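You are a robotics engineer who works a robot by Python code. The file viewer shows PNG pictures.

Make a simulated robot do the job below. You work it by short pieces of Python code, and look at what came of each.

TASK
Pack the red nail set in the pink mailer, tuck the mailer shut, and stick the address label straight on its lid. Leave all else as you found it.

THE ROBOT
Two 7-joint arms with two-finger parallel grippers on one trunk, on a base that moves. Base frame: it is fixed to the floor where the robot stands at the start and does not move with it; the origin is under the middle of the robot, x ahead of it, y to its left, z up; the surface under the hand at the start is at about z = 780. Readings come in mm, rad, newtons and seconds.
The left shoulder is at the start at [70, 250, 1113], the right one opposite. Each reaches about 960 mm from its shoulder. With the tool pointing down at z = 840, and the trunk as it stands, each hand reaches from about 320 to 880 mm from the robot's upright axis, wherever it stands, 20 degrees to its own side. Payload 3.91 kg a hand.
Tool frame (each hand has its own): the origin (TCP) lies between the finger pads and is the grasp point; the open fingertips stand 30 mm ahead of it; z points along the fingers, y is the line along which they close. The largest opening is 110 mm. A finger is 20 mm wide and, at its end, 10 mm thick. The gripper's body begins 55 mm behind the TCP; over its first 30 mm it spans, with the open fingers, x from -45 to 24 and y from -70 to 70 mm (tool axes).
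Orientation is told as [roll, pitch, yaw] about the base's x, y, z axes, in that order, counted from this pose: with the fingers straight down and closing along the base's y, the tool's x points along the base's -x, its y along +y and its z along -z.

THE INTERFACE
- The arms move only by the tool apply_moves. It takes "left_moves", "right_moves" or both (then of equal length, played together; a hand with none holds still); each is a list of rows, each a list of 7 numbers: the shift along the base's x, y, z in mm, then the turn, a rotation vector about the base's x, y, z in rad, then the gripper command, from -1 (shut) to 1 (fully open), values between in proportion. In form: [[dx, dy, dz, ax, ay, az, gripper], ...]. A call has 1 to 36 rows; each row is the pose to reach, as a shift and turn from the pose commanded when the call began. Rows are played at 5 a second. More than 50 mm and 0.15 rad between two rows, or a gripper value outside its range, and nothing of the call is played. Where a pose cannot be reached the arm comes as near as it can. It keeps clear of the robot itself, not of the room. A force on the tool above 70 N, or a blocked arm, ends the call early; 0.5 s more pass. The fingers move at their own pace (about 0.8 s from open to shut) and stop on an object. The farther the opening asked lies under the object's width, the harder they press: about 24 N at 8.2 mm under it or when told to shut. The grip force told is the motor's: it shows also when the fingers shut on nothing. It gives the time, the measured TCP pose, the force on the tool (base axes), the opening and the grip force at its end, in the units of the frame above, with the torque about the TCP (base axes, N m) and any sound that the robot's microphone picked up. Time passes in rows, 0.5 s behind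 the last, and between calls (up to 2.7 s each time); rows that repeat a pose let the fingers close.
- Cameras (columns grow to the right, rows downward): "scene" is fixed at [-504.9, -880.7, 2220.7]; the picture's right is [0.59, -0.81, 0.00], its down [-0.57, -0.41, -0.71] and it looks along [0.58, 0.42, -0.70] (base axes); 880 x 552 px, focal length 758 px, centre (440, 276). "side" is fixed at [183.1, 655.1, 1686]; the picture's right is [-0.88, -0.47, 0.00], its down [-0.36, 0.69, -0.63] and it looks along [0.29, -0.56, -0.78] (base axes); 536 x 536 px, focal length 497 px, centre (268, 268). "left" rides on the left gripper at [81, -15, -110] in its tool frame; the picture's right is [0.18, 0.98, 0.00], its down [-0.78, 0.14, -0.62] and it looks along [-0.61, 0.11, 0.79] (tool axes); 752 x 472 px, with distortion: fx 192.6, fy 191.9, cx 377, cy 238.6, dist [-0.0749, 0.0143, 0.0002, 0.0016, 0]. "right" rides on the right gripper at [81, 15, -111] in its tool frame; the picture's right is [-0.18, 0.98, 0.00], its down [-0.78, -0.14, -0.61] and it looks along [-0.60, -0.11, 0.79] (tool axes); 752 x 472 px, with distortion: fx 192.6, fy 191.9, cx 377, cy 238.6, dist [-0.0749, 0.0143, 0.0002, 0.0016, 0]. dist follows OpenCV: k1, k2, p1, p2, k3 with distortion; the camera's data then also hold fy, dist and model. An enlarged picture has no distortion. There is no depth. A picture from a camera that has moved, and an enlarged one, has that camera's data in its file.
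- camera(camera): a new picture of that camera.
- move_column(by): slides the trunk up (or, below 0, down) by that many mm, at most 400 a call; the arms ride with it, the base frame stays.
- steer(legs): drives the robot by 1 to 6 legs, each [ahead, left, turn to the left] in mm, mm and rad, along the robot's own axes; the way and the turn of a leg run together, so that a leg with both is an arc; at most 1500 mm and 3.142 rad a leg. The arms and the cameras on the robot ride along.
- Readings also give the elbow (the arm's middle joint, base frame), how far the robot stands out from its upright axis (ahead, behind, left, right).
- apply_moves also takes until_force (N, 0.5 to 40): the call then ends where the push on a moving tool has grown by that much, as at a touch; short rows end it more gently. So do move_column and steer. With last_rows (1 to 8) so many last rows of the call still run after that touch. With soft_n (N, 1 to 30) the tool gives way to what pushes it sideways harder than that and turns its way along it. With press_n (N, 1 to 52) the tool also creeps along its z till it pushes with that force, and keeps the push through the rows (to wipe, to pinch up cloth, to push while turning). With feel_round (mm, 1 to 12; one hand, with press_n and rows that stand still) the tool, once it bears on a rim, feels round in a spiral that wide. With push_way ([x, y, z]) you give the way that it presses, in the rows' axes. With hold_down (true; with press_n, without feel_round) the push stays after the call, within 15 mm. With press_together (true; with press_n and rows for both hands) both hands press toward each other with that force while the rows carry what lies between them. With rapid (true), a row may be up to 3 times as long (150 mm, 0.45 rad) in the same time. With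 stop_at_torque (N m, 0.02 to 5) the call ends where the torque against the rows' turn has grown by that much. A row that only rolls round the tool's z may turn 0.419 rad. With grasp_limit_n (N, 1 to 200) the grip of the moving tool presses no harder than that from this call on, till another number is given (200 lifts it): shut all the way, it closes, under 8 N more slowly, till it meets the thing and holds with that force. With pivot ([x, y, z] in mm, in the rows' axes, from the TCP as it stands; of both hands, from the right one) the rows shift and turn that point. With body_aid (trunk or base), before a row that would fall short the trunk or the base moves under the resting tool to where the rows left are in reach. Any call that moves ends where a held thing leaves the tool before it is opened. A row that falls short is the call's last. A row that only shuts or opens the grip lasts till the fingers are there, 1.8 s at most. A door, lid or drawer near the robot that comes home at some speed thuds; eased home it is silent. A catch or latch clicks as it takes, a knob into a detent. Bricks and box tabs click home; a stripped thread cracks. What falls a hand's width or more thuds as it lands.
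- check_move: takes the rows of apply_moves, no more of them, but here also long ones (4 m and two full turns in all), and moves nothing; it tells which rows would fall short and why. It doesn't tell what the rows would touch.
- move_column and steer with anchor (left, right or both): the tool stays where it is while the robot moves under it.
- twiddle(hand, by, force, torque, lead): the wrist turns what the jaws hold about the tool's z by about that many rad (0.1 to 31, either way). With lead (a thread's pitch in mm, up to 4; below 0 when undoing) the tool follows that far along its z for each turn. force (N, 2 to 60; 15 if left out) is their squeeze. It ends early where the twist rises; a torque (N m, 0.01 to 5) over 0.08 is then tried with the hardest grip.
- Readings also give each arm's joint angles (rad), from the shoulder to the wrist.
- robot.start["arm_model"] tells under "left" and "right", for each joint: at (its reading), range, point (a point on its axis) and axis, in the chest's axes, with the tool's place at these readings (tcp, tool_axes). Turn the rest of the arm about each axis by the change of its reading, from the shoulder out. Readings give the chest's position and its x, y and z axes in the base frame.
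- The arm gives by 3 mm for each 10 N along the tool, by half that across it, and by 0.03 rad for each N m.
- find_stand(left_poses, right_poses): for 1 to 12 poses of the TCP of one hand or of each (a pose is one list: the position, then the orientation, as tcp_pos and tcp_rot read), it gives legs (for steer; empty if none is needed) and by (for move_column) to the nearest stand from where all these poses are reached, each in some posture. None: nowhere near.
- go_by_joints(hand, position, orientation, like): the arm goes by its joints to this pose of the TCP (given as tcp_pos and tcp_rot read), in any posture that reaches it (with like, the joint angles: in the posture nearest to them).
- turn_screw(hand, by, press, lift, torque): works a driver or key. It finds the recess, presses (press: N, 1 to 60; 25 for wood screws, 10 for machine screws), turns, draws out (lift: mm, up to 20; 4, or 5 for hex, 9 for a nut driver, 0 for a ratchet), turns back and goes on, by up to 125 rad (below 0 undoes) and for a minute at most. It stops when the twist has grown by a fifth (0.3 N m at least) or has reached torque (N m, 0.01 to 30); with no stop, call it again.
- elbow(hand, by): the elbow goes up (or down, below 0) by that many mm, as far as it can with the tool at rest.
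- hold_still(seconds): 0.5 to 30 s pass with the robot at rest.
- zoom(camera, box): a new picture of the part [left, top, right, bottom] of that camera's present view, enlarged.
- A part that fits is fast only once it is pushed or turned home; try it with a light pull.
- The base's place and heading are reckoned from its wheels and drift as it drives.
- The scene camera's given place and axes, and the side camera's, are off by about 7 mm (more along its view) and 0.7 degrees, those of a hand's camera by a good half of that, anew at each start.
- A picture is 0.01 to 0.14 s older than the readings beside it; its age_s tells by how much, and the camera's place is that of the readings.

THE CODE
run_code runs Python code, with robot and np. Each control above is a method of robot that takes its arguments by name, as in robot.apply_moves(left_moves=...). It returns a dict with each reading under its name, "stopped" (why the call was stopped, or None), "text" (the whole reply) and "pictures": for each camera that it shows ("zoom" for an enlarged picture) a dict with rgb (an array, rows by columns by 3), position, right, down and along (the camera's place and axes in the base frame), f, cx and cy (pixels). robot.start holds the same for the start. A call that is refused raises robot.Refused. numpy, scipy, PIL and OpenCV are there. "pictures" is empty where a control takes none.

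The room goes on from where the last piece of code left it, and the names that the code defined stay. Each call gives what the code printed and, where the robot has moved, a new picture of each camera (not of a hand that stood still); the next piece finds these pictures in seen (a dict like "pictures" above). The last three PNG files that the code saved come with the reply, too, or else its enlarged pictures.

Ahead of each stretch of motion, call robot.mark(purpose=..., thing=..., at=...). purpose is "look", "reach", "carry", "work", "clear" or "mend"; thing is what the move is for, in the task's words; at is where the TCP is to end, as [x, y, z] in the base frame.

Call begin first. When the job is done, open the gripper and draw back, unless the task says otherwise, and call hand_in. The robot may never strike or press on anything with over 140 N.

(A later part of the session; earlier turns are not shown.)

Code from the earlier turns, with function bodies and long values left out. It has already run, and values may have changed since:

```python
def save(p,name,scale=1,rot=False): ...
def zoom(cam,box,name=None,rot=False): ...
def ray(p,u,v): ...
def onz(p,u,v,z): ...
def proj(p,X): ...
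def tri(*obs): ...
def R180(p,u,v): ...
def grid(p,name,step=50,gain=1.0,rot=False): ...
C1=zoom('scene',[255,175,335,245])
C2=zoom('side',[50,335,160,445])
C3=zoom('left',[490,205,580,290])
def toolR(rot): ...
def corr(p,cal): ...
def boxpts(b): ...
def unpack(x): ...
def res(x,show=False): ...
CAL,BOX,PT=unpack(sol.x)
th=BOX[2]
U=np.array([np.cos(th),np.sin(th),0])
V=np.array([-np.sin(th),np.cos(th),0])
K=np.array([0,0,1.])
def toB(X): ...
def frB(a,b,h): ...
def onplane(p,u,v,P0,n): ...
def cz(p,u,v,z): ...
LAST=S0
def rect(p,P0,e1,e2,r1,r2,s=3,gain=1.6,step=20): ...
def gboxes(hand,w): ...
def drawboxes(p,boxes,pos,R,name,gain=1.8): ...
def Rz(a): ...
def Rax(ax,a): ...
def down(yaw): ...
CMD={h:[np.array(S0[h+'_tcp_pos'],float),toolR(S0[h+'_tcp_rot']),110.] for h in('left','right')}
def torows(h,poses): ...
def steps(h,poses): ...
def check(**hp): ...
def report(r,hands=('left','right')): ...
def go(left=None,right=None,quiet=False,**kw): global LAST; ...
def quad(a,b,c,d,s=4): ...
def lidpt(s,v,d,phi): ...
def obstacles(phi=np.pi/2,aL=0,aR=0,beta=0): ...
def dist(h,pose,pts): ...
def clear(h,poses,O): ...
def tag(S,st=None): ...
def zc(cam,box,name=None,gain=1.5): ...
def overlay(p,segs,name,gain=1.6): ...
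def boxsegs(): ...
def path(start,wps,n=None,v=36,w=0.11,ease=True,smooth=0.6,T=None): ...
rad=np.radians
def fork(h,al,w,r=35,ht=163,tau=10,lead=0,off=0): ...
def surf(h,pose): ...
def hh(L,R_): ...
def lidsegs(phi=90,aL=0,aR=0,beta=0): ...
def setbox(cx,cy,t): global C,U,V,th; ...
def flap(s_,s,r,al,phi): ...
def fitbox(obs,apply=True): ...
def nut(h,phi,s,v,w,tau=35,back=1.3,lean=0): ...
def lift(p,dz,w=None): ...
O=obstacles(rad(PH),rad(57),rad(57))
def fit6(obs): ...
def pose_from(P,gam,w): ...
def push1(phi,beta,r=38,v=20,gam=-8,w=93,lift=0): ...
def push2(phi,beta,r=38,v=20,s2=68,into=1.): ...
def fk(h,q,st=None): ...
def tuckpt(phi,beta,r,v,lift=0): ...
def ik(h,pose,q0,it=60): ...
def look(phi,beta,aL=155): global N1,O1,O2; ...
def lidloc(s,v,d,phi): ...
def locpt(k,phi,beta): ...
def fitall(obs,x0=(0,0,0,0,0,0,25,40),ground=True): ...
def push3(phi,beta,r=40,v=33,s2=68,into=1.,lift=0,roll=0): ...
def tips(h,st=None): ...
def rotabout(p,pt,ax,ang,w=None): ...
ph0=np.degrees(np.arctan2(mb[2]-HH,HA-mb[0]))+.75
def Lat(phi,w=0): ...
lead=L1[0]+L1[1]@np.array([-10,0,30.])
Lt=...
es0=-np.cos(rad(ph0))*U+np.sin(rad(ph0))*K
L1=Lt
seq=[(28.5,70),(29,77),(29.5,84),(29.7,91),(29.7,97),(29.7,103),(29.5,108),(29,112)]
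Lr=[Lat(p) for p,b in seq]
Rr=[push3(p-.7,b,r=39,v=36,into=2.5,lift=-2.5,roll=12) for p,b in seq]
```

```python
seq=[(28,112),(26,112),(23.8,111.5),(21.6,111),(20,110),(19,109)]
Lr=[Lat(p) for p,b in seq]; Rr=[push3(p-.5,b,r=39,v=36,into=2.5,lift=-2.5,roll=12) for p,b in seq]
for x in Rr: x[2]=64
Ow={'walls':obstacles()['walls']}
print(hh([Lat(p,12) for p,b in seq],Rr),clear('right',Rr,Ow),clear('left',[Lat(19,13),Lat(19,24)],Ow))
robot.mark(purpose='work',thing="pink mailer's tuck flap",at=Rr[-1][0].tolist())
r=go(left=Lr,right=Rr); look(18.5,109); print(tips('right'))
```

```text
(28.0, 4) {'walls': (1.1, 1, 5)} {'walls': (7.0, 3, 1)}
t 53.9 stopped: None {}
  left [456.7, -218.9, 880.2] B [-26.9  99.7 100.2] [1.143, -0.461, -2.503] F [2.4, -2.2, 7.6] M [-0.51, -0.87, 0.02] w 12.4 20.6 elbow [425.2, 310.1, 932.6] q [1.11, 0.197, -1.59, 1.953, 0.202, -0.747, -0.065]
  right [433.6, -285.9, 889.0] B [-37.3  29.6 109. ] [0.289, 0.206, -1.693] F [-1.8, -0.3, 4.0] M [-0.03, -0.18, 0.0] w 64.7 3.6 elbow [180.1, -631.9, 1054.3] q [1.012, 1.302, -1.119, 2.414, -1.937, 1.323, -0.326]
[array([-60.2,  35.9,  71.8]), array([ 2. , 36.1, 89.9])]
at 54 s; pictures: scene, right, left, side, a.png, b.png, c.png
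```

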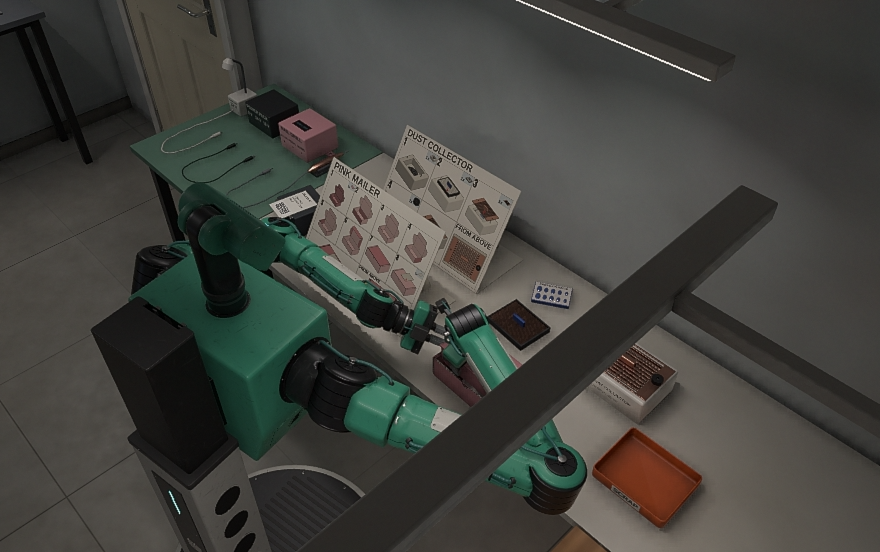

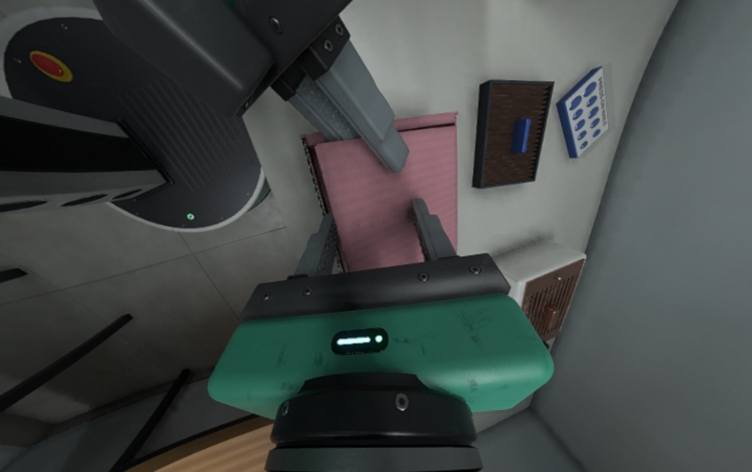

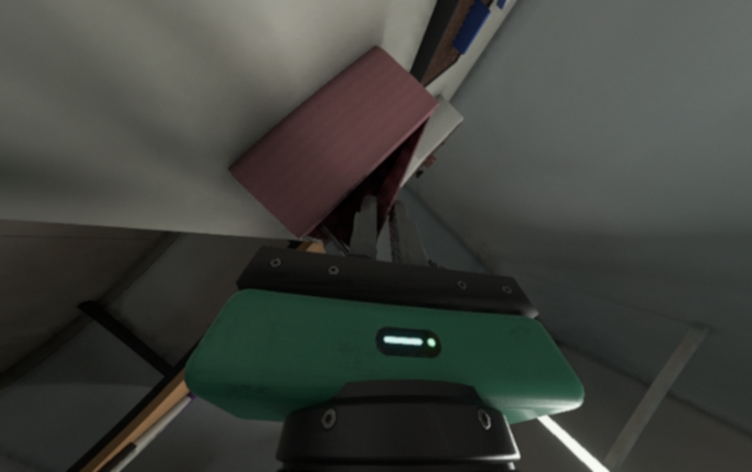

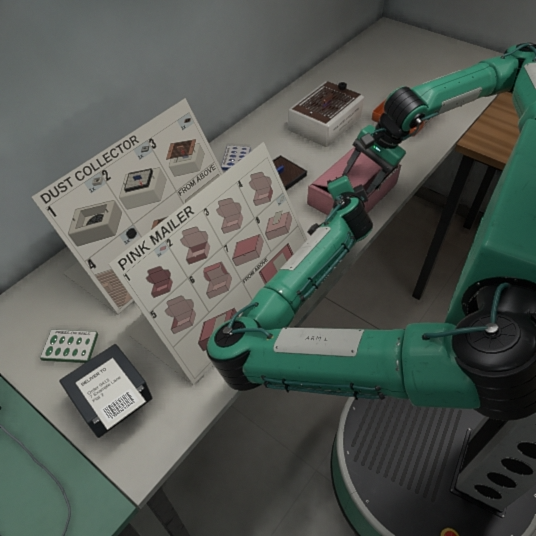

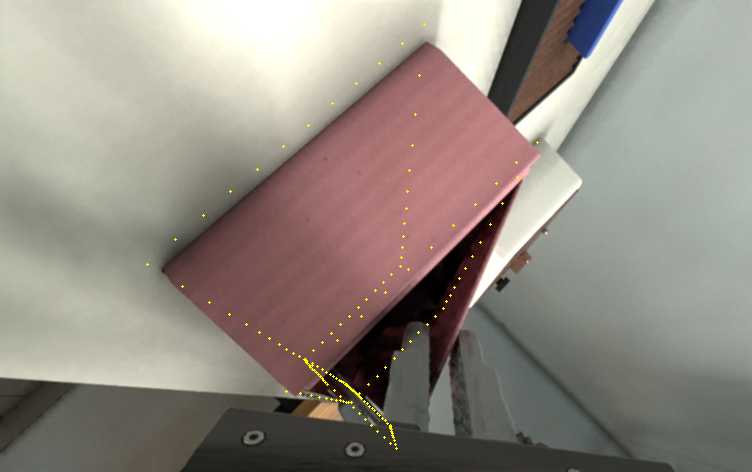

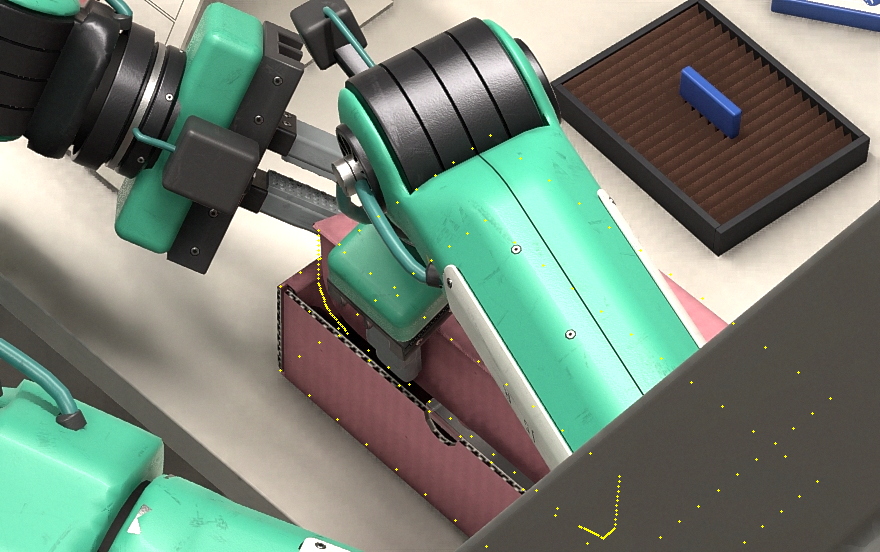

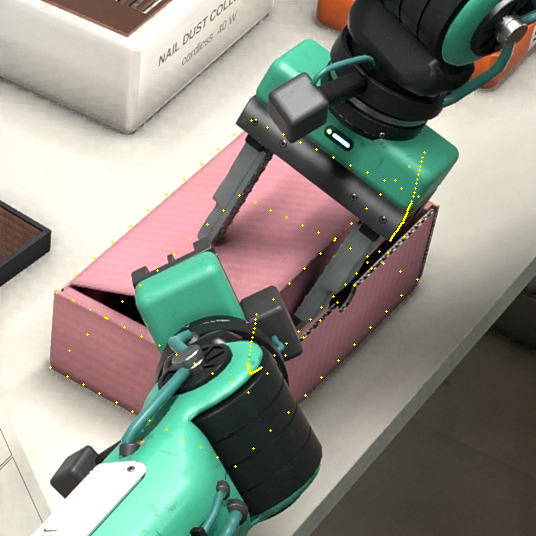

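```python
Lb=Lat(19,23); dz=-Lb[1][:,2]; print(dz@np.array([U,V,K]).T)
dv=-0.56*U+0.76*V+0.33*K
Lr=[[Lb[0]+dv*d,Lb[1],23] for d in(0,4,11,19,28,38,50,62)]
cl=clear('left',Lr,obstacles(rad(19),rad(165),rad(90),rad(109))); print(cl)
if cl['card'][0]>10 and cl['walls'][0]>2:
    robot.mark(purpose='clear',thing="pink mailer's lid",at=Lr[-1][0].tolist())
    r=go(left=Lr); report(r,['right']); look(18.5,109); N3=zc('left',[290,90,470,260],'a.png',3)
```

```text
[-0.5  0.7  0.4]
{'walls': (7.3, 3, 0), 'lid': (2.3, 0, 0), 'tuck': (4.4, 3, 2), 'flapL': (5.5, 3, 0), 'flapR': (168.2, 1, 0), 'card': (14.3, 7, 0)}
t 56.6 stopped: None {}
  left [428.3, -165.7, 898.4] B [-64.7 146.7 118.4] [1.108, -0.469, -2.493] F [0.6, 0.5, 0.3] M [-0.02, 0.01, 0.0] w 23.4 0.0 elbow [422.3, 359.1, 951.2] q [1.136, 0.325, -1.585, 2.138, 0.258, -0.81, -0.065]
t 56.6 stopped: None {}
  right [433.7, -286.0, 889.2] B [-37.1  29.5 109.2] [0.295, 0.204, -1.69] F [-1.3, -0.1, 4.5] M [-0.07, -0.2, 0.0] w 64.7 3.6 elbow [179.8, -628.4, 1055.3] q [1.014, 1.302, -1.119, 2.414, -1.939, 1.326, -0.325]
at 57 s; pictures: scene, left, side, b.png, c.png, a.png
```

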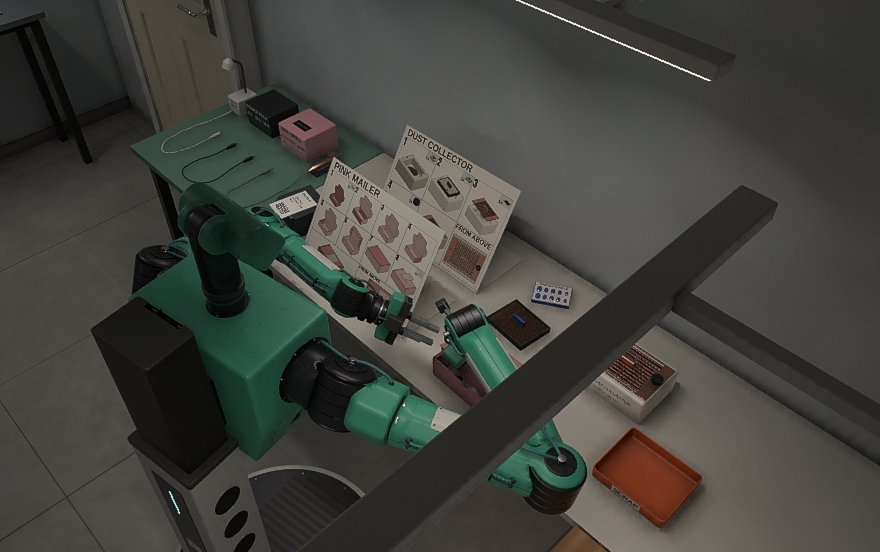

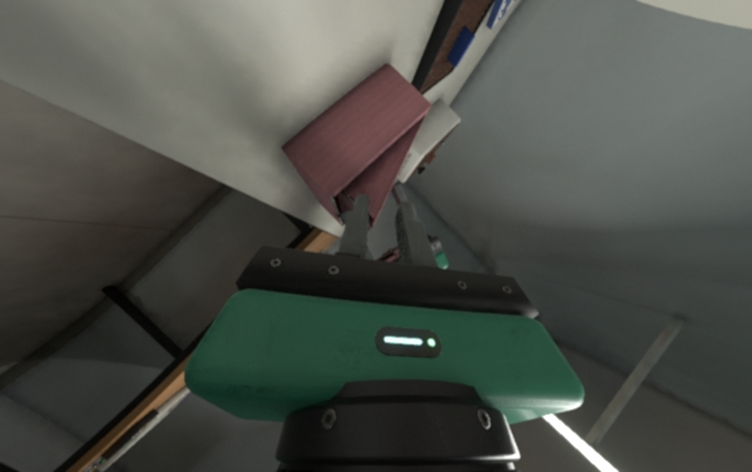

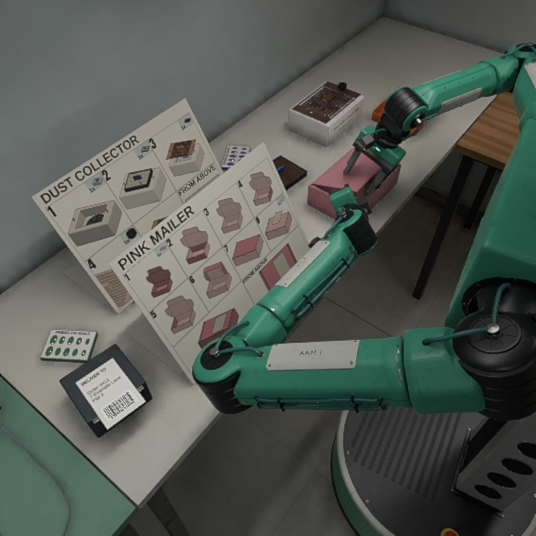

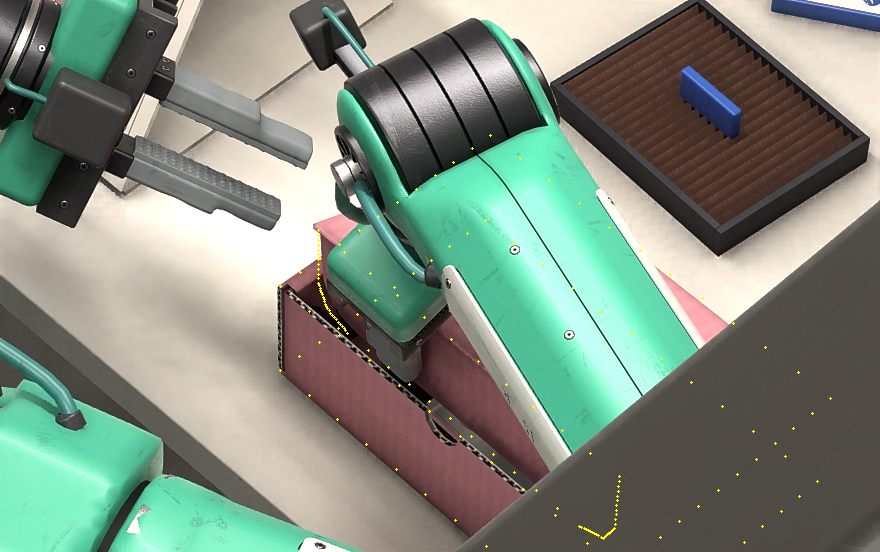

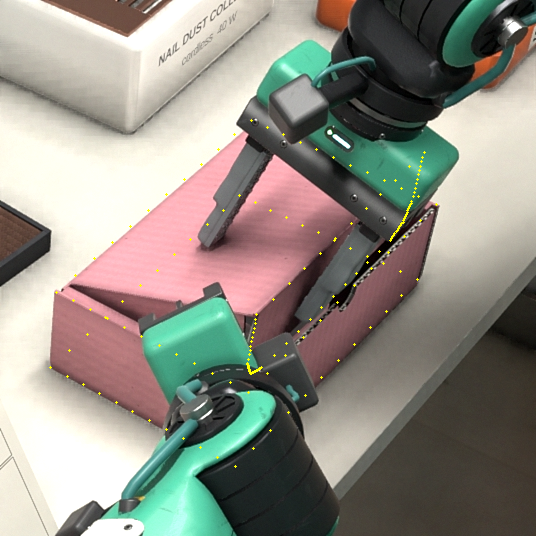

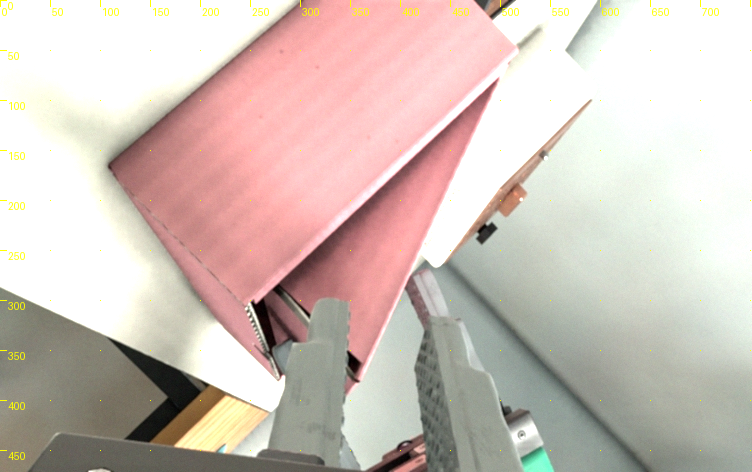

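```python
def press_pose(phi,gam,w,roll,v=36,s2=68,into=2.5):
    Q=lidpt(s2,v,-1.3+into,rad(phi)); g=rad(gam); e=np.cos(g)*U+np.sin(g)*K
    p=pose_from(Q-w*e,g,w); Rm=Rax(e,rad(roll)); piv=Q-9*V
    return [piv+Rm@(p[0]-piv),Rm@p[1],w]
print(toB(CMD['right'][0]),toB(press_pose(18.5,16.5,65,12)[0]))
rows=[press_pose(*a) for a in[(18,14.5,68,12),(16.5,12,72,11),(14,9,76,10),(11,6,76,8),(8,3.5,76,6),(5,1.5,76,4),(2.5,0,76,2),(0.5,0,76,0),(-1.5,0,76,0),(-3,0,76,0)]]
print(clear('right',rows,Ow),hh([CMD['left']]*10,rows))
robot.mark(purpose='work',thing="pink mailer's lid",at=rows[-2][0].tolist())
r=go(right=rows,until_force=16); print(tips('right')); print([l for l in r['text'].split('\n') if ':' not in l or 'soun' in l or 'hear' in l or 'click' in l])
look(0,90); N3=zc('left',[260,50,470,260],'a.png',2.2)
```

```text
[-36.9  29.6 105.5] [-36.9  29.6 105.4]
{'walls': (2.2, 1, 0)} (42.3, 9)
t 58.8 stopped: None {}
  right [433.4, -278.9, 873.1] B [-38.8  36.4  93.1] [0.008, -0.002, -1.755] F [-1.6, -0.6, 7.5] M [-0.03, -0.25, -0.02] w 75.6 0.0 elbow [247.3, -598.1, 1026.3] q [1.091, 1.103, -1.169, 2.265, -1.765, 1.677, -0.278]
[array([-76.3,  36.3,  62.8]), array([-0.7, 36.4, 63.4])]
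[]
at 59 s; pictures: scene, right, side, b.png, c.png, a.png
```

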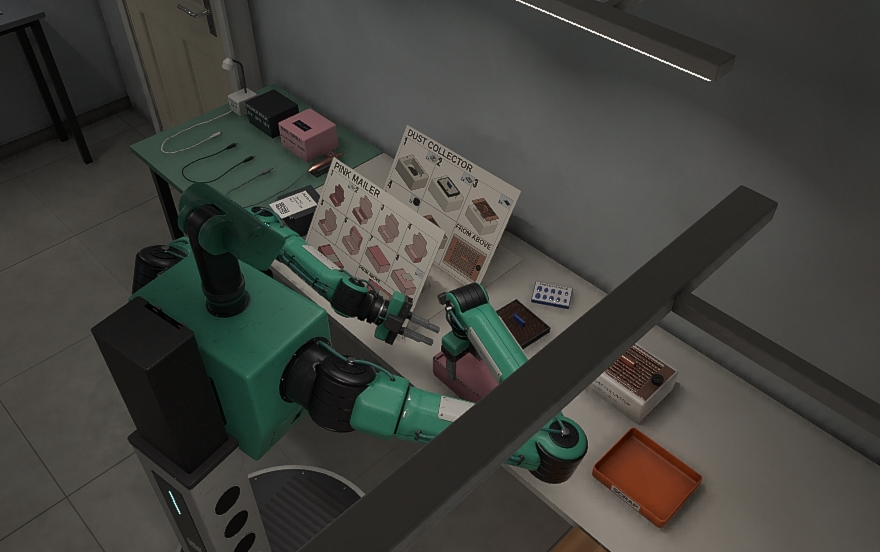

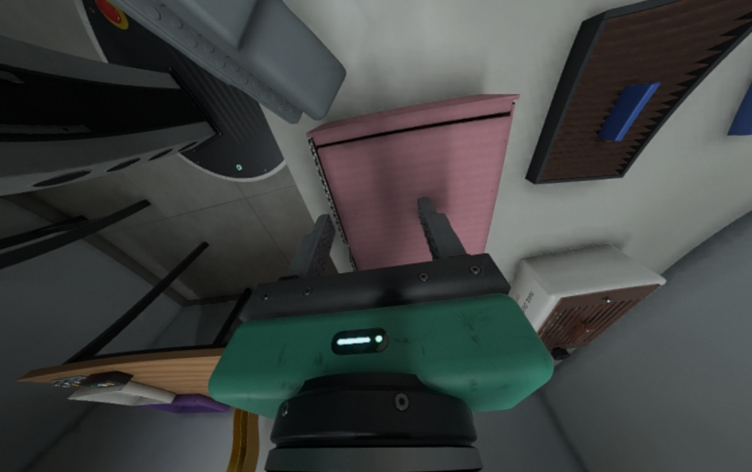

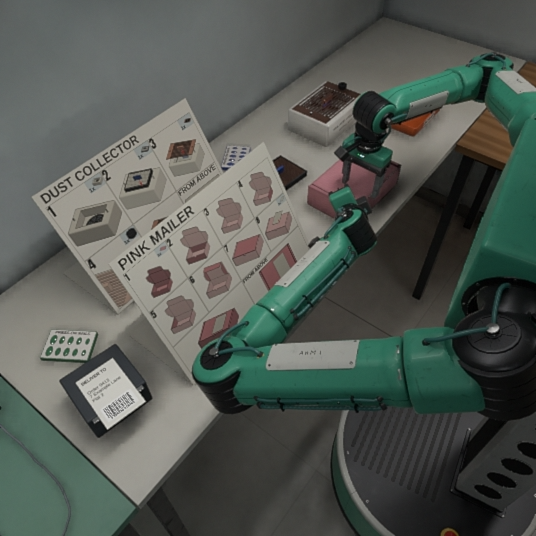

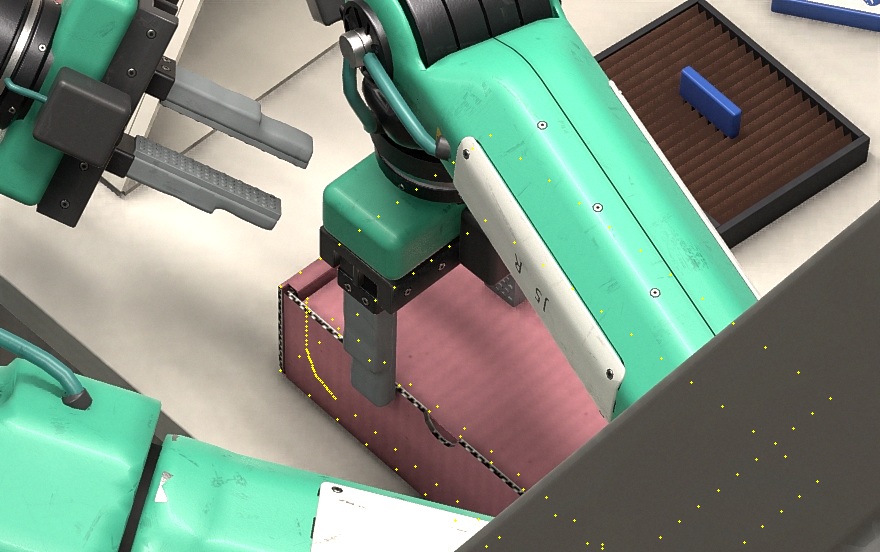

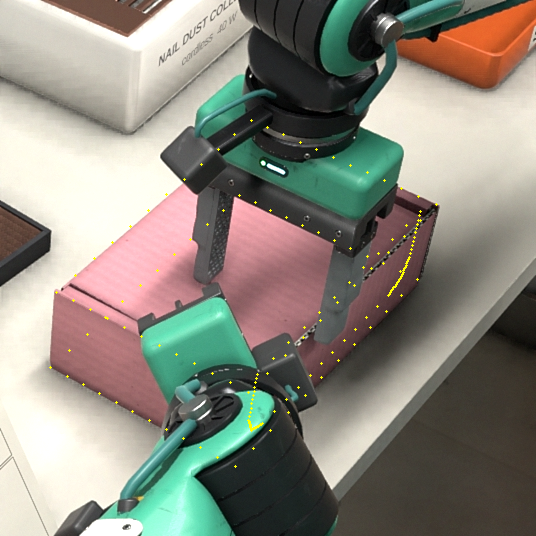

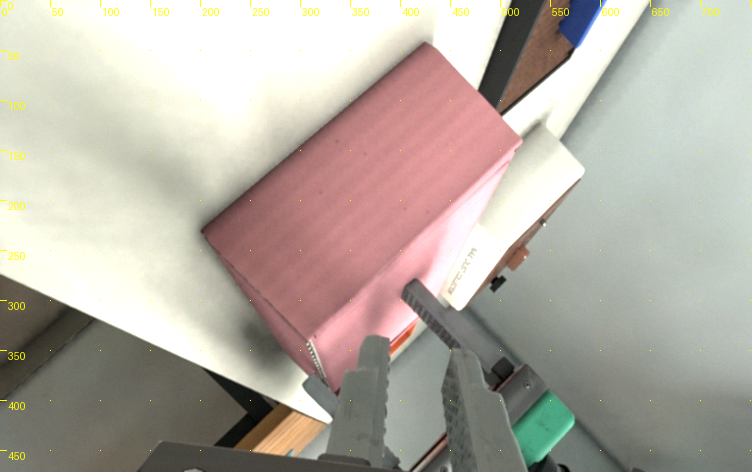

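```python
p0=CMD['right']
r=go(right=[lift(p0,-d) for d in(1.5,3,4.5)],until_force=8); print(tips('right')); print(r['text'][-500:])
```

```text
t 60.1 stopped: stopped in row 3 (right hand): the force on the tool changed by as much as was asked; the commanded pose now lies on the row's line, as far along as the tool got {}
  right [434.4, -281.3, 873.1] B [-37.3  34.2  93.1] [0.01, -0.003, -1.758] F [-0.3, -1.1, 1.7] M [-0.05, -0.08, -0.08] w 75.8 0.1 elbow [247.3, -598.1, 1026.3] q [1.091, 1.103, -1.168, 2.265, -1.765, 1.679, -0.278]
[array([-74.9,  34.2,  62.7]), array([ 0.9, 34.1, 63.5])]
ow: [247.3, -598.1, 1026.3]
right joints allow a turn about the tool's z of: [3.316, -2.618]
trunk travel left (down, up): [-548.0, 392.0]
robot x, y, heading: [-1.5, 1.8, 0.003]
stands out: [501.0, 290.0, 420.0, 677.0]
chest position: [3.1, -1.8, 1112.8]
chest axes: [[1.0, 0.0001, -0.003], [-0.0001, 1.0, 0.0011], [0.003, -0.0011, 1.0]]
stopped in row 3 (right hand): the force on the tool changed by as much as was asked; the commanded pose now lies on the row's line, as far along as the tool got
at 60 s; pictures: scene, side
```

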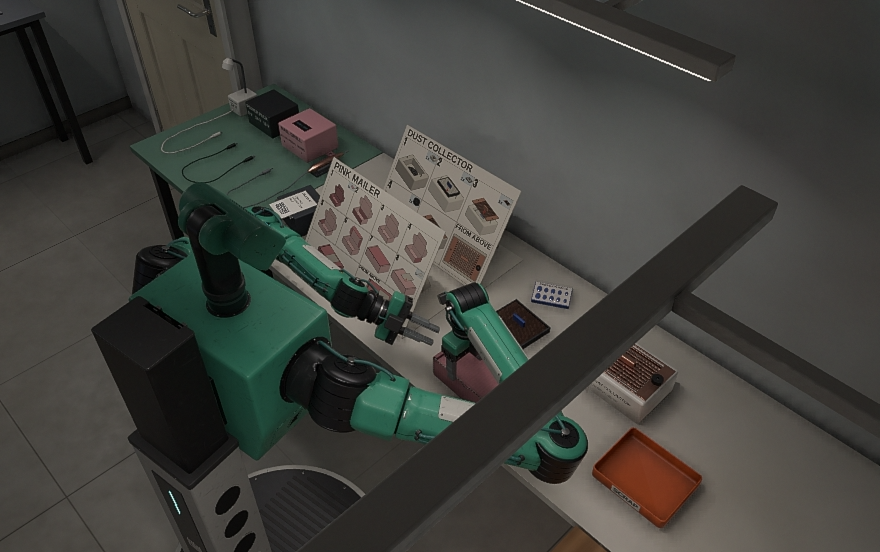

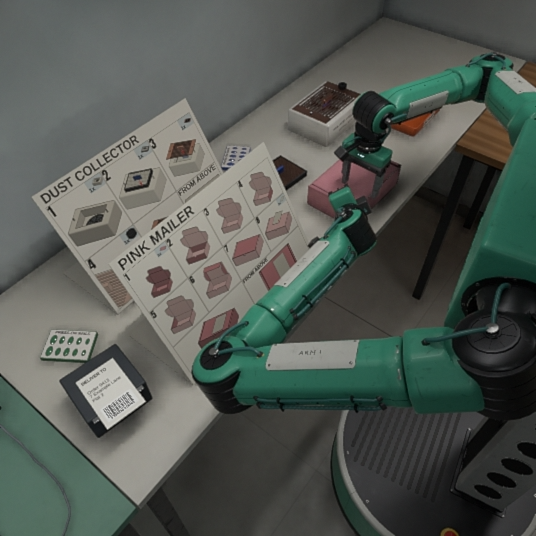

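```python
C2n=zc('side',[50,335,160,445]); LB=np.array([PT[k] for k in('LabTL','LabTR','LabBR','LabBL')]); overlay(C2n,[np.vstack([LB,LB[:1]])],'a.png',1.2)
le=(LB[0]+LB[1]-LB[2]-LB[3]); le[2]=0; le/=np.linalg.norm(le); lv=np.cross(K,le); lb=(LB[2]+LB[3])/2
toL=lambda X:np.array([(X-lb)@le,(X-lb)@lv,X[2]])
print(le.round(3).tolist(),lb,[toL(x) for x in LB])
for o in([(C2,217,432),(C1,286,195),(C3,495,268)],[(C2,458,259),(C1,404,340),(C3,342,165)],[(C2,183,425),(C1,301,180)],[(C2,464,228),(C1,432,346)]):
    X,e=tri(*[(corr(p,CAL),u,v) for p,u,v in o]); print(toL(X),e)
def labpose(base,e,pitch,skew,depth,w,lat=0):
    l=np.cross(K,e); Rp_=Rax(l,rad(pitch)); e2=Rp_@e; n=Rp_@K
    z=Rax(n,rad(-skew))@e2; x=np.cross(n,z)
    return [base+depth*e2+lat*l-30*z,np.array([x,n,z]).T,w]
for sk in(0,20,30):
    g=labpose(lb,le,0,sk,15,24); pre=labpose(lb,le,0,sk,-25,24)
    m1=labpose(frB(-80,300,120),U,12,40,0,24); m2=labpose(frB(-75,660,90),U,4,sk+12,0,24)
    Lr=path(CMD['left'],[m1,m2,pre],v=38)
    pl=labpose(frB(-57,-20,82),U,10,sk,15,0)
    b1=labpose(frB(-130,660,150),U,5,sk+8,15,0); b2=labpose(frB(-130,300,150),U,5,sk+8,15,0); b3=labpose(frB(-80,100,130),U,5,sk,15,0)
    print(sk,steps('left',Lr),clear('left',Lr,{'card':O['card']}),check(left=Lr+[g,lift(g,50),b1,b2,b3,pl]))
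```

```text
[0.938, -0.347, 0.0] [571.4 469.4 851.3] [array([114.2,  38.1, 851.8]), array([113.5, -38.1, 852.7]), array([  0. , -38. , 851.4]), array([ -0. ,  38. , 851.3])]
[ 24.3  49.9 850.2] [0.2 0.3 0.4]
[ 24.6 -49.9 850. ] [0.2 0.9 0.8]
[ 34.5  57.7 848.1] [0.9 0.9]
[ 31.8 -58.3 851.6] [0.8 0.8]
0 (21, np.float64(42.2), 0.091) {'card': (44.7, 1, 14)} left hand would fall short: row 25, 26, 27 (row 25: joint 4 at its end (1 is at the shoulder); short by 313.0 mm and 0.0 rad; no clear posture reaches the last pose from here; it does with the base -71.0 mm ahead and -71.0 to the left; it does with the tool turned by [-0.14, -0.349, -0.367] rad about the base axes; with body_aid the robot looks for a place from which the rows are in reach)
20 (21, np.float64(42.8), 0.092) {'card': (42.5, 1, 14)} left hand would fall short: row 25, 26, 27 (row 25: joint 4 at its end (1 is at the shoulder); short by 206.0 mm and 0.0 rad; another posture of the arm reaches the last pose; with body_aid the robot looks for a place from which the rows are in reach)
30 (22, np.float64(41.0), 0.087) {'card': (40.4, 1, 15)} left hand would fall short: row 26, 27 (row 26: joint 4 at its end (1 is at the shoulder); short by 125.0 mm and 0.0 rad; another posture of the arm reaches the last pose; with body_aid the robot looks for a place from which the rows are in reach)
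at 60 s; pictures: scene, side, a.png
```

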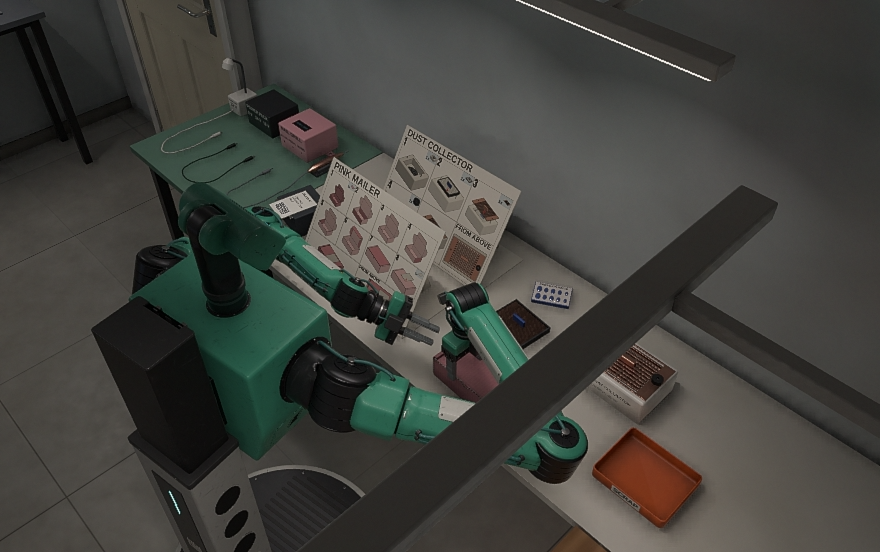

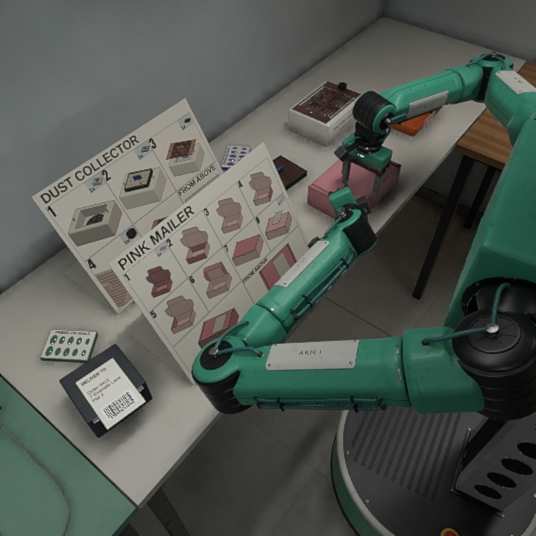

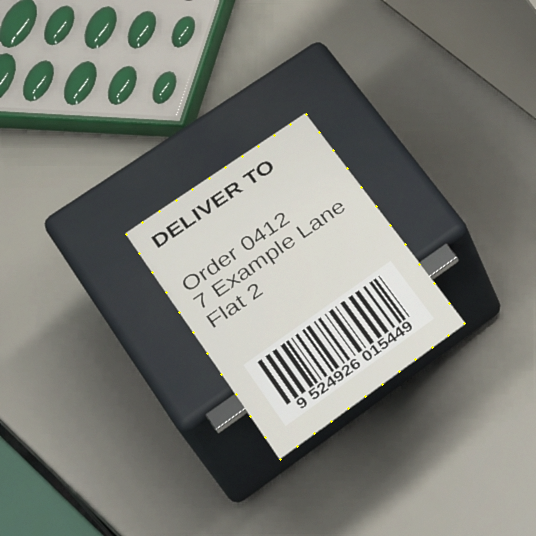

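```python
def eU(d): return Rz(rad(d))@U
def labpts(base,e,pitch):
    l=np.cross(K,e); e2=Rax(l,rad(pitch))@e
    return np.array([base+114*e2+38*l,base+114*e2-38*l,base-38*l,base+38*l])
for sk in(20,30):
    g=labpose(lb,le,0,sk,14,24); pre=labpose(lb,le,0,sk,-22,24)
    m1=labpose(frB(-75,300,120),U,12,45,0,24); m2=labpose(frB(-70,670,90),U,4,sk+14,0,24)
    Lr=path(CMD['left'],[m1,m2,pre],v=38)
    pl=labpose(frB(-57,-20,82),U,10,sk,14,0)
    back=[labpose(lb-25*le+45*K,le,0,sk,14,0),labpose(frB(-70,730,165),eU(-45),0,sk,14,0),labpose(frB(-65,330,170),eU(-55),3,sk,14,0),labpose(frB(-62,110,135),eU(-25),7,sk,14,0),labpose(frB(-57,-20,100),U,10,sk,14,0),pl]
    print(sk,steps('left',Lr),clear('left',Lr,{'card':O['card']}),check(left=Lr+[g]+back))
    q=np.array(LAST['left_joint angles'])
    for i,p in enumerate(Lr+[g]+path(g,back)):
        q=ik('left',p,q,12)
        if i%5==0 or i==len(Lr): print('  ',i,q.round(2).tolist(),fk('left',q)[2][3])
    print('  end',q.round(2).tolist(),fk('left',q)[2][3])
```

```text
20 (21, np.float64(42.6), 0.088) {'card': (38.3, 1, 14)} every row is in reach
   0 [1.12, 0.36, -1.59, 2.16, 0.22, -0.8, -0.07] [413.  370.6 948. ]
   5 [0.95, 0.78, -1.55, 2.37, -0.24, -0.61, -0.12] [313.9 514.9 940.6]
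   10 [0.19, 1.21, -0.74, 2.3, -0.93, -0.06, 0.42] [113.1 618.9 965.8]
   15 [-0.37, 0.89, 0.22, 1.97, -0.82, 0.6, 0.19] [ -1.9 563.7 875.7]
   20 [-0.26, 0.84, 0.31, 1.65, -0.73, 0.85, 0.04] [ 18.9 550.3 854.1]
   21 [-0.15, 0.84, 0.21, 1.61, -0.75, 0.81, 0.05] [ 50.3 551.1 850.8]
   25 [-0.23, 0.92, 0.31, 1.7, -0.71, 0.84, 0.13] [ 32.5 570.8 877.4]
   30 [0.03, 1.0, 0.1, 1.59, -0.62, 1.23, 0.13] [ 95.7 587.1 899.9]
   35 [0.14, 0.94, -0.13, 1.88, -0.73, 1.07, 0.27] [122.6 571.3 881.3]
   40 [0.4, 0.76, -0.57, 2.11, -1.12, 0.75, 0.58] [200.9 517.9 847.1]
   45 [0.37, 0.31, -0.86, 2.21, -2.51, 0.66, 1.57] [221.4 358.7 759.4]
   50 [-0.06, -0.29, -0.96, 1.97, -3.49, 0.73, 1.7] [ 59.5 118.  735. ]
   55 [-0.37, -0.58, -0.94, 1.68, -4.14, 0.48, 1.95] [-36.1  16.6 804.7]
  end [-0.37, -0.58, -0.94, 1.68, -4.14, 0.48, 1.95] [-36.1  16.6 804.7]
30 (22, np.float64(40.9), 0.082) {'card': (36.5, 1, 15)} every row is in reach
   0 [1.12, 0.36, -1.59, 2.15, 0.22, -0.8, -0.07] [413.3 369.9 948. ]
   5 [0.97, 0.75, -1.55, 2.36, -0.2, -0.63, -0.12] [322.8 506.3 940.3]
   10 [0.28, 1.18, -0.8, 2.28, -0.74, 0.02, 0.24] [127.9 614.3 959.5]
   15 [-0.3, 1.07, 0.05, 1.92, -0.53, 0.67, -0.01] [ 31.8 600.2 924.1]
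   20 [-0.22, 1.02, 0.12, 1.57, -0.47, 0.96, -0.13] [ 44.  591.3 906.5]
   22 [-0.05, 1.0, 0.0, 1.47, -0.5, 0.96, -0.12] [ 79.3 586.3 897.3]
   25 [-0.17, 1.07, 0.12, 1.57, -0.45, 0.94, -0.08] [ 57.1 601.  922.2]
   30 [0.13, 1.11, -0.11, 1.49, -0.46, 1.3, 0.0] [112.8 605.8 936.3]
   35 [0.31, 1.02, -0.29, 1.69, -0.56, 1.29, 0.13] [151.9 587.2 915.1]
   40 [0.47, 0.82, -0.57, 1.97, -0.84, 0.96, 0.37] [211.3 534.4 870.7]
   45 [0.7, 0.59, -1.07, 2.12, -1.72, 0.39, 1.15] [296.2 458.5 858.3]
   50 [0.23, -0.05, -0.98, 2.04, -3.04, 0.75, 1.73] [170.2 213.8 727.4]
   55 [-0.13, -0.42, -0.99, 1.77, -3.74, 0.62, 1.86] [ 34.1  69.2 757.2]
  end [-0.14, -0.42, -0.99, 1.75, -3.75, 0.59, 1.87] [ 31.2  71.6 756.3]
at 60 s; pictures: scene, side
```

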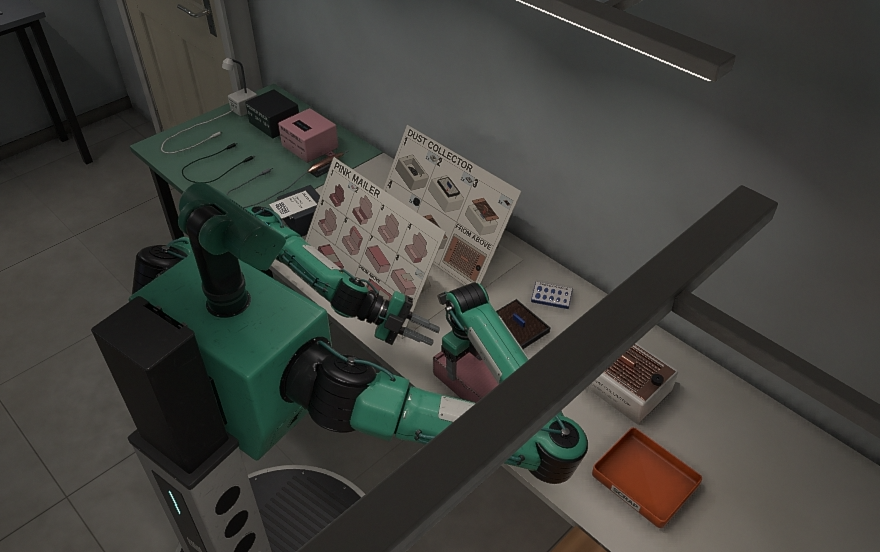

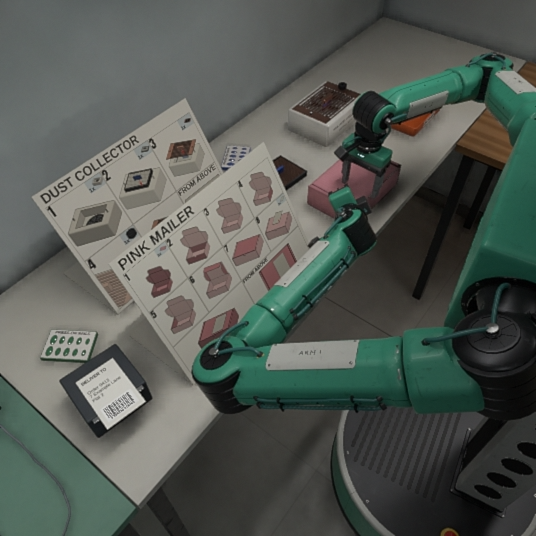

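```python
sk=25
CMD['right'][0]=(CMD['right'][0]+np.array([433.4,-278.9,873.1]))/2
Rwait=[frB(42,-20,165),down(th),40]
robot.mark(purpose='clear',thing="pink mailer's lid",at=Rwait[0].tolist())
r=go(right=[lift(CMD['right'],d) for d in(3,7)])
g=labpose(lb,le,0,sk,14,24); pre=labpose(lb,le,0,sk,-18,24,lat=15)
m1=labpose(frB(-78,300,120),U,12,45,0,24); m2=labpose(frB(-75,675,90),U,4,sk+14,0,24)
Lr=path(CMD['left'],[m1,m2,pre],v=38)
Rr=path(CMD['right'],[[frB(-25,25,130),down(th-1.35),70],Rwait],n=len(Lr)-5); Rr+=[Rr[-1]]*5
c=check(left=Lr,right=Rr); print(c,steps('left',Lr),steps('right',Rr),hh(Lr,Rr),clear('left',Lr,{'card':O['card']}))
if r['right_contact_force'][2]<1.3 and 'every row' in c:
    robot.mark(purpose='reach',thing='address label',at=g[0].tolist())
    r=go(left=Lr,right=Rr); print(CMD['left'][0])
    N1=zc('left',[270,110,480,270],'a.png',1.5); O1=zc('scene',[245,165,335,245],'b.png',1.6); O2=zc('side',[295,125,415,245],'c.png',1.6)
```

```text
t 60.8 stopped: None {}
  right [434.7, -280.3, 878.6] B [-37.2  35.3  98.6] [0.007, 0.0, -1.756] F [0.4, -0.1, 0.1] M [0.01, -0.01, 0.03] w 75.8 0.1 elbow [249.2, -600.7, 1031.0] q [1.1, 1.103, -1.161, 2.265, -1.749, 1.688, -0.278]
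every row is in reach (22, np.float64(41.7), 0.084) (22, np.float64(11.6), 0.122) (59.8, 0) {'card': (43.0, 1, 15)}
t 66.7 stopped: None {}
  left [539.1, 511.7, 849.0] B [-80.9 832.9  69. ] [1.562, -0.003, -2.37] F [0.1, -0.1, 0.2] M [-0.01, 0.0, 0.03] w 23.4 0.1 elbow [41.2, 586.8, 896.1] q [-0.223, 0.988, 0.178, 1.543, -0.506, 0.923, -0.108]
  right [502.2, -349.8, 943.9] B [ 42.  -20.6 163.9] [-0.011, 0.007, -0.188] F [0.2, 0.3, -0.8] M [-0.01, 0.03, -0.04] w 41.3 0.0 elbow [245.2, -605.4, 1058.7] q [1.227, 1.138, -1.091, 2.026, -1.628, 1.792, -2.108]
[538.6 511.  851.3]
at 67 s; pictures: scene, right, left, side, a.png, b.png, c.png
```

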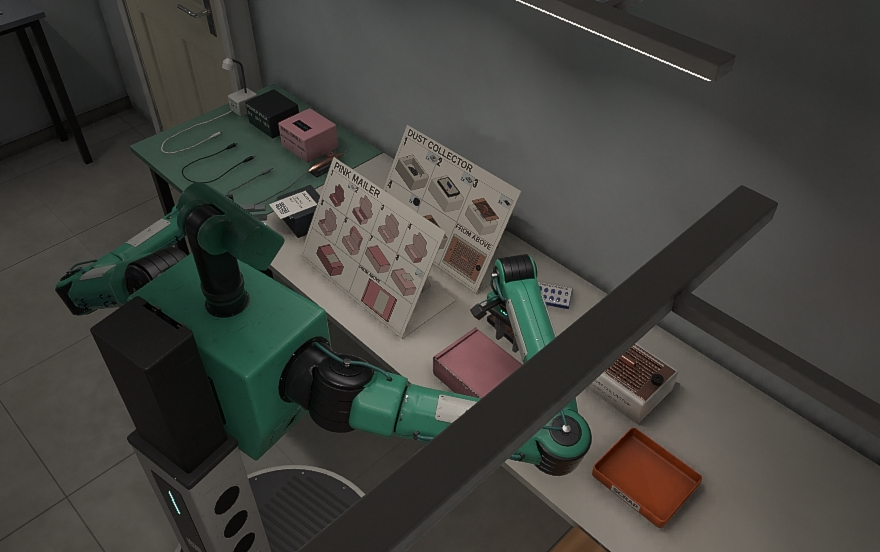

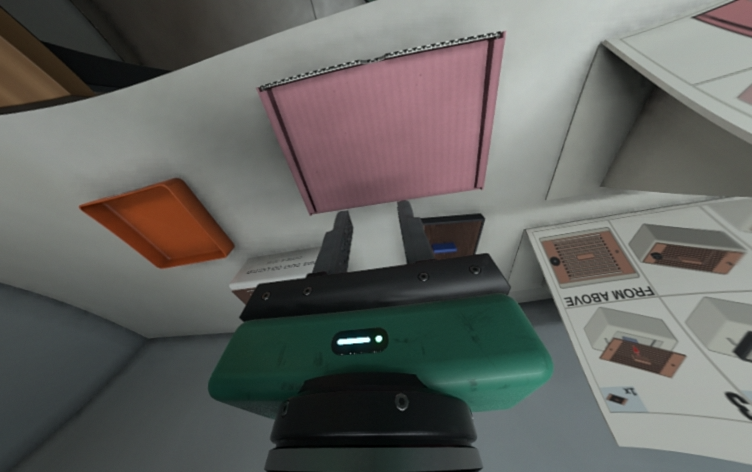

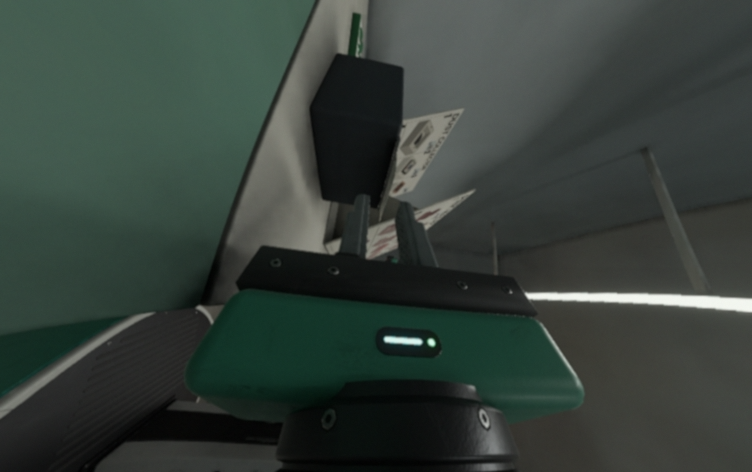

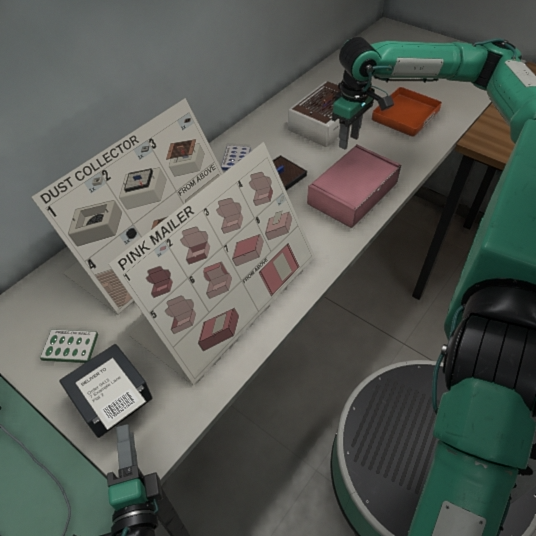

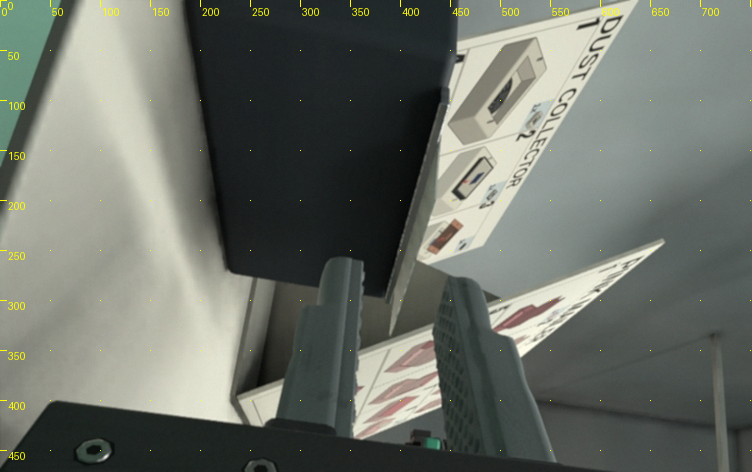

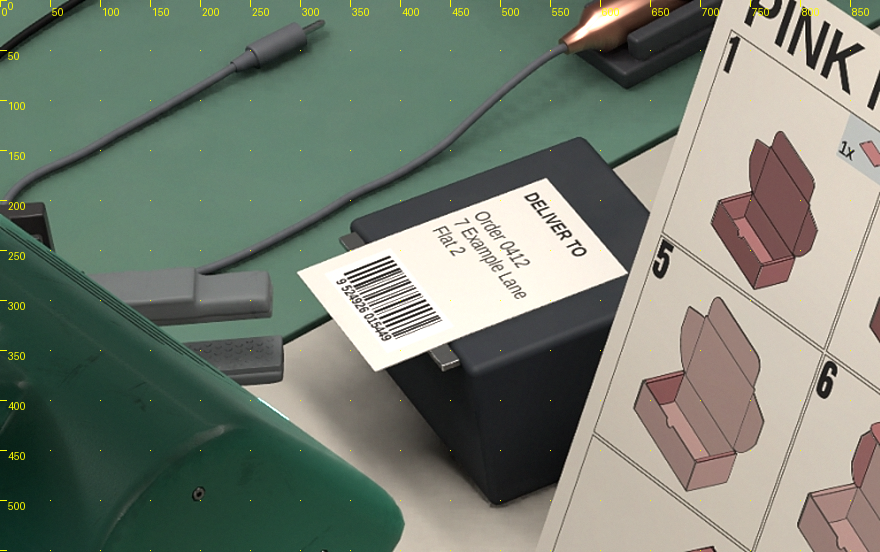

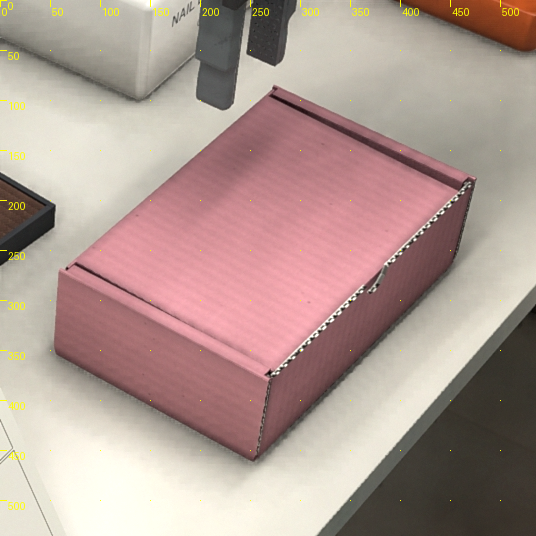

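```python
Rm=toolR(LAST['left_tcp_rot']); t=np.array(LAST['left_tcp_pos']); tc=N1['position']-N1['toolR']@np.array([81.3,-15.2,-110.5]); print(t,tc)
print('label',proj(corr(N1,CAL),LB[2:]),'seen (390,335),(441,142)')
print('fingers',proj(corr(N1,CAL),[tc+Rm@[x,y,30] for x,y in((9,-11.7),(9,11.7),(-9,11.7))]),'seen (363,262),(447,277),(432,325)')
print(toL(onplane(N1,390,335,lb,le)),toL(onplane(N1,441,142,lb,le)))
O3=zc('side',[75,385,175,485]); drawboxes(O3,gboxes('left',23.4)[:4],(t+tc)/2,Rm,'a.png',1.5)
drawboxes(O1,gboxes('left',23.4)[:4],(t+tc)/2,Rm,'b.png',1.6)
N2=zc('right',[245,20,520,225],'c.png',1.4)
```

```text
[539.1 511.7 849. ] [537.5 509.9 850.6]
label [[381.1 337.5]
 [424.6 193.7]] seen (390,335),(441,142)
fingers [[364.4 268.4]
 [445.7 281.7]
 [431.1 334.1]] seen (363,262),(447,277),(432,325)
[  0.  -35.1 854.4] [  0.   54.7 851.4]
at 67 s; pictures: a.png, b.png, c.png
```

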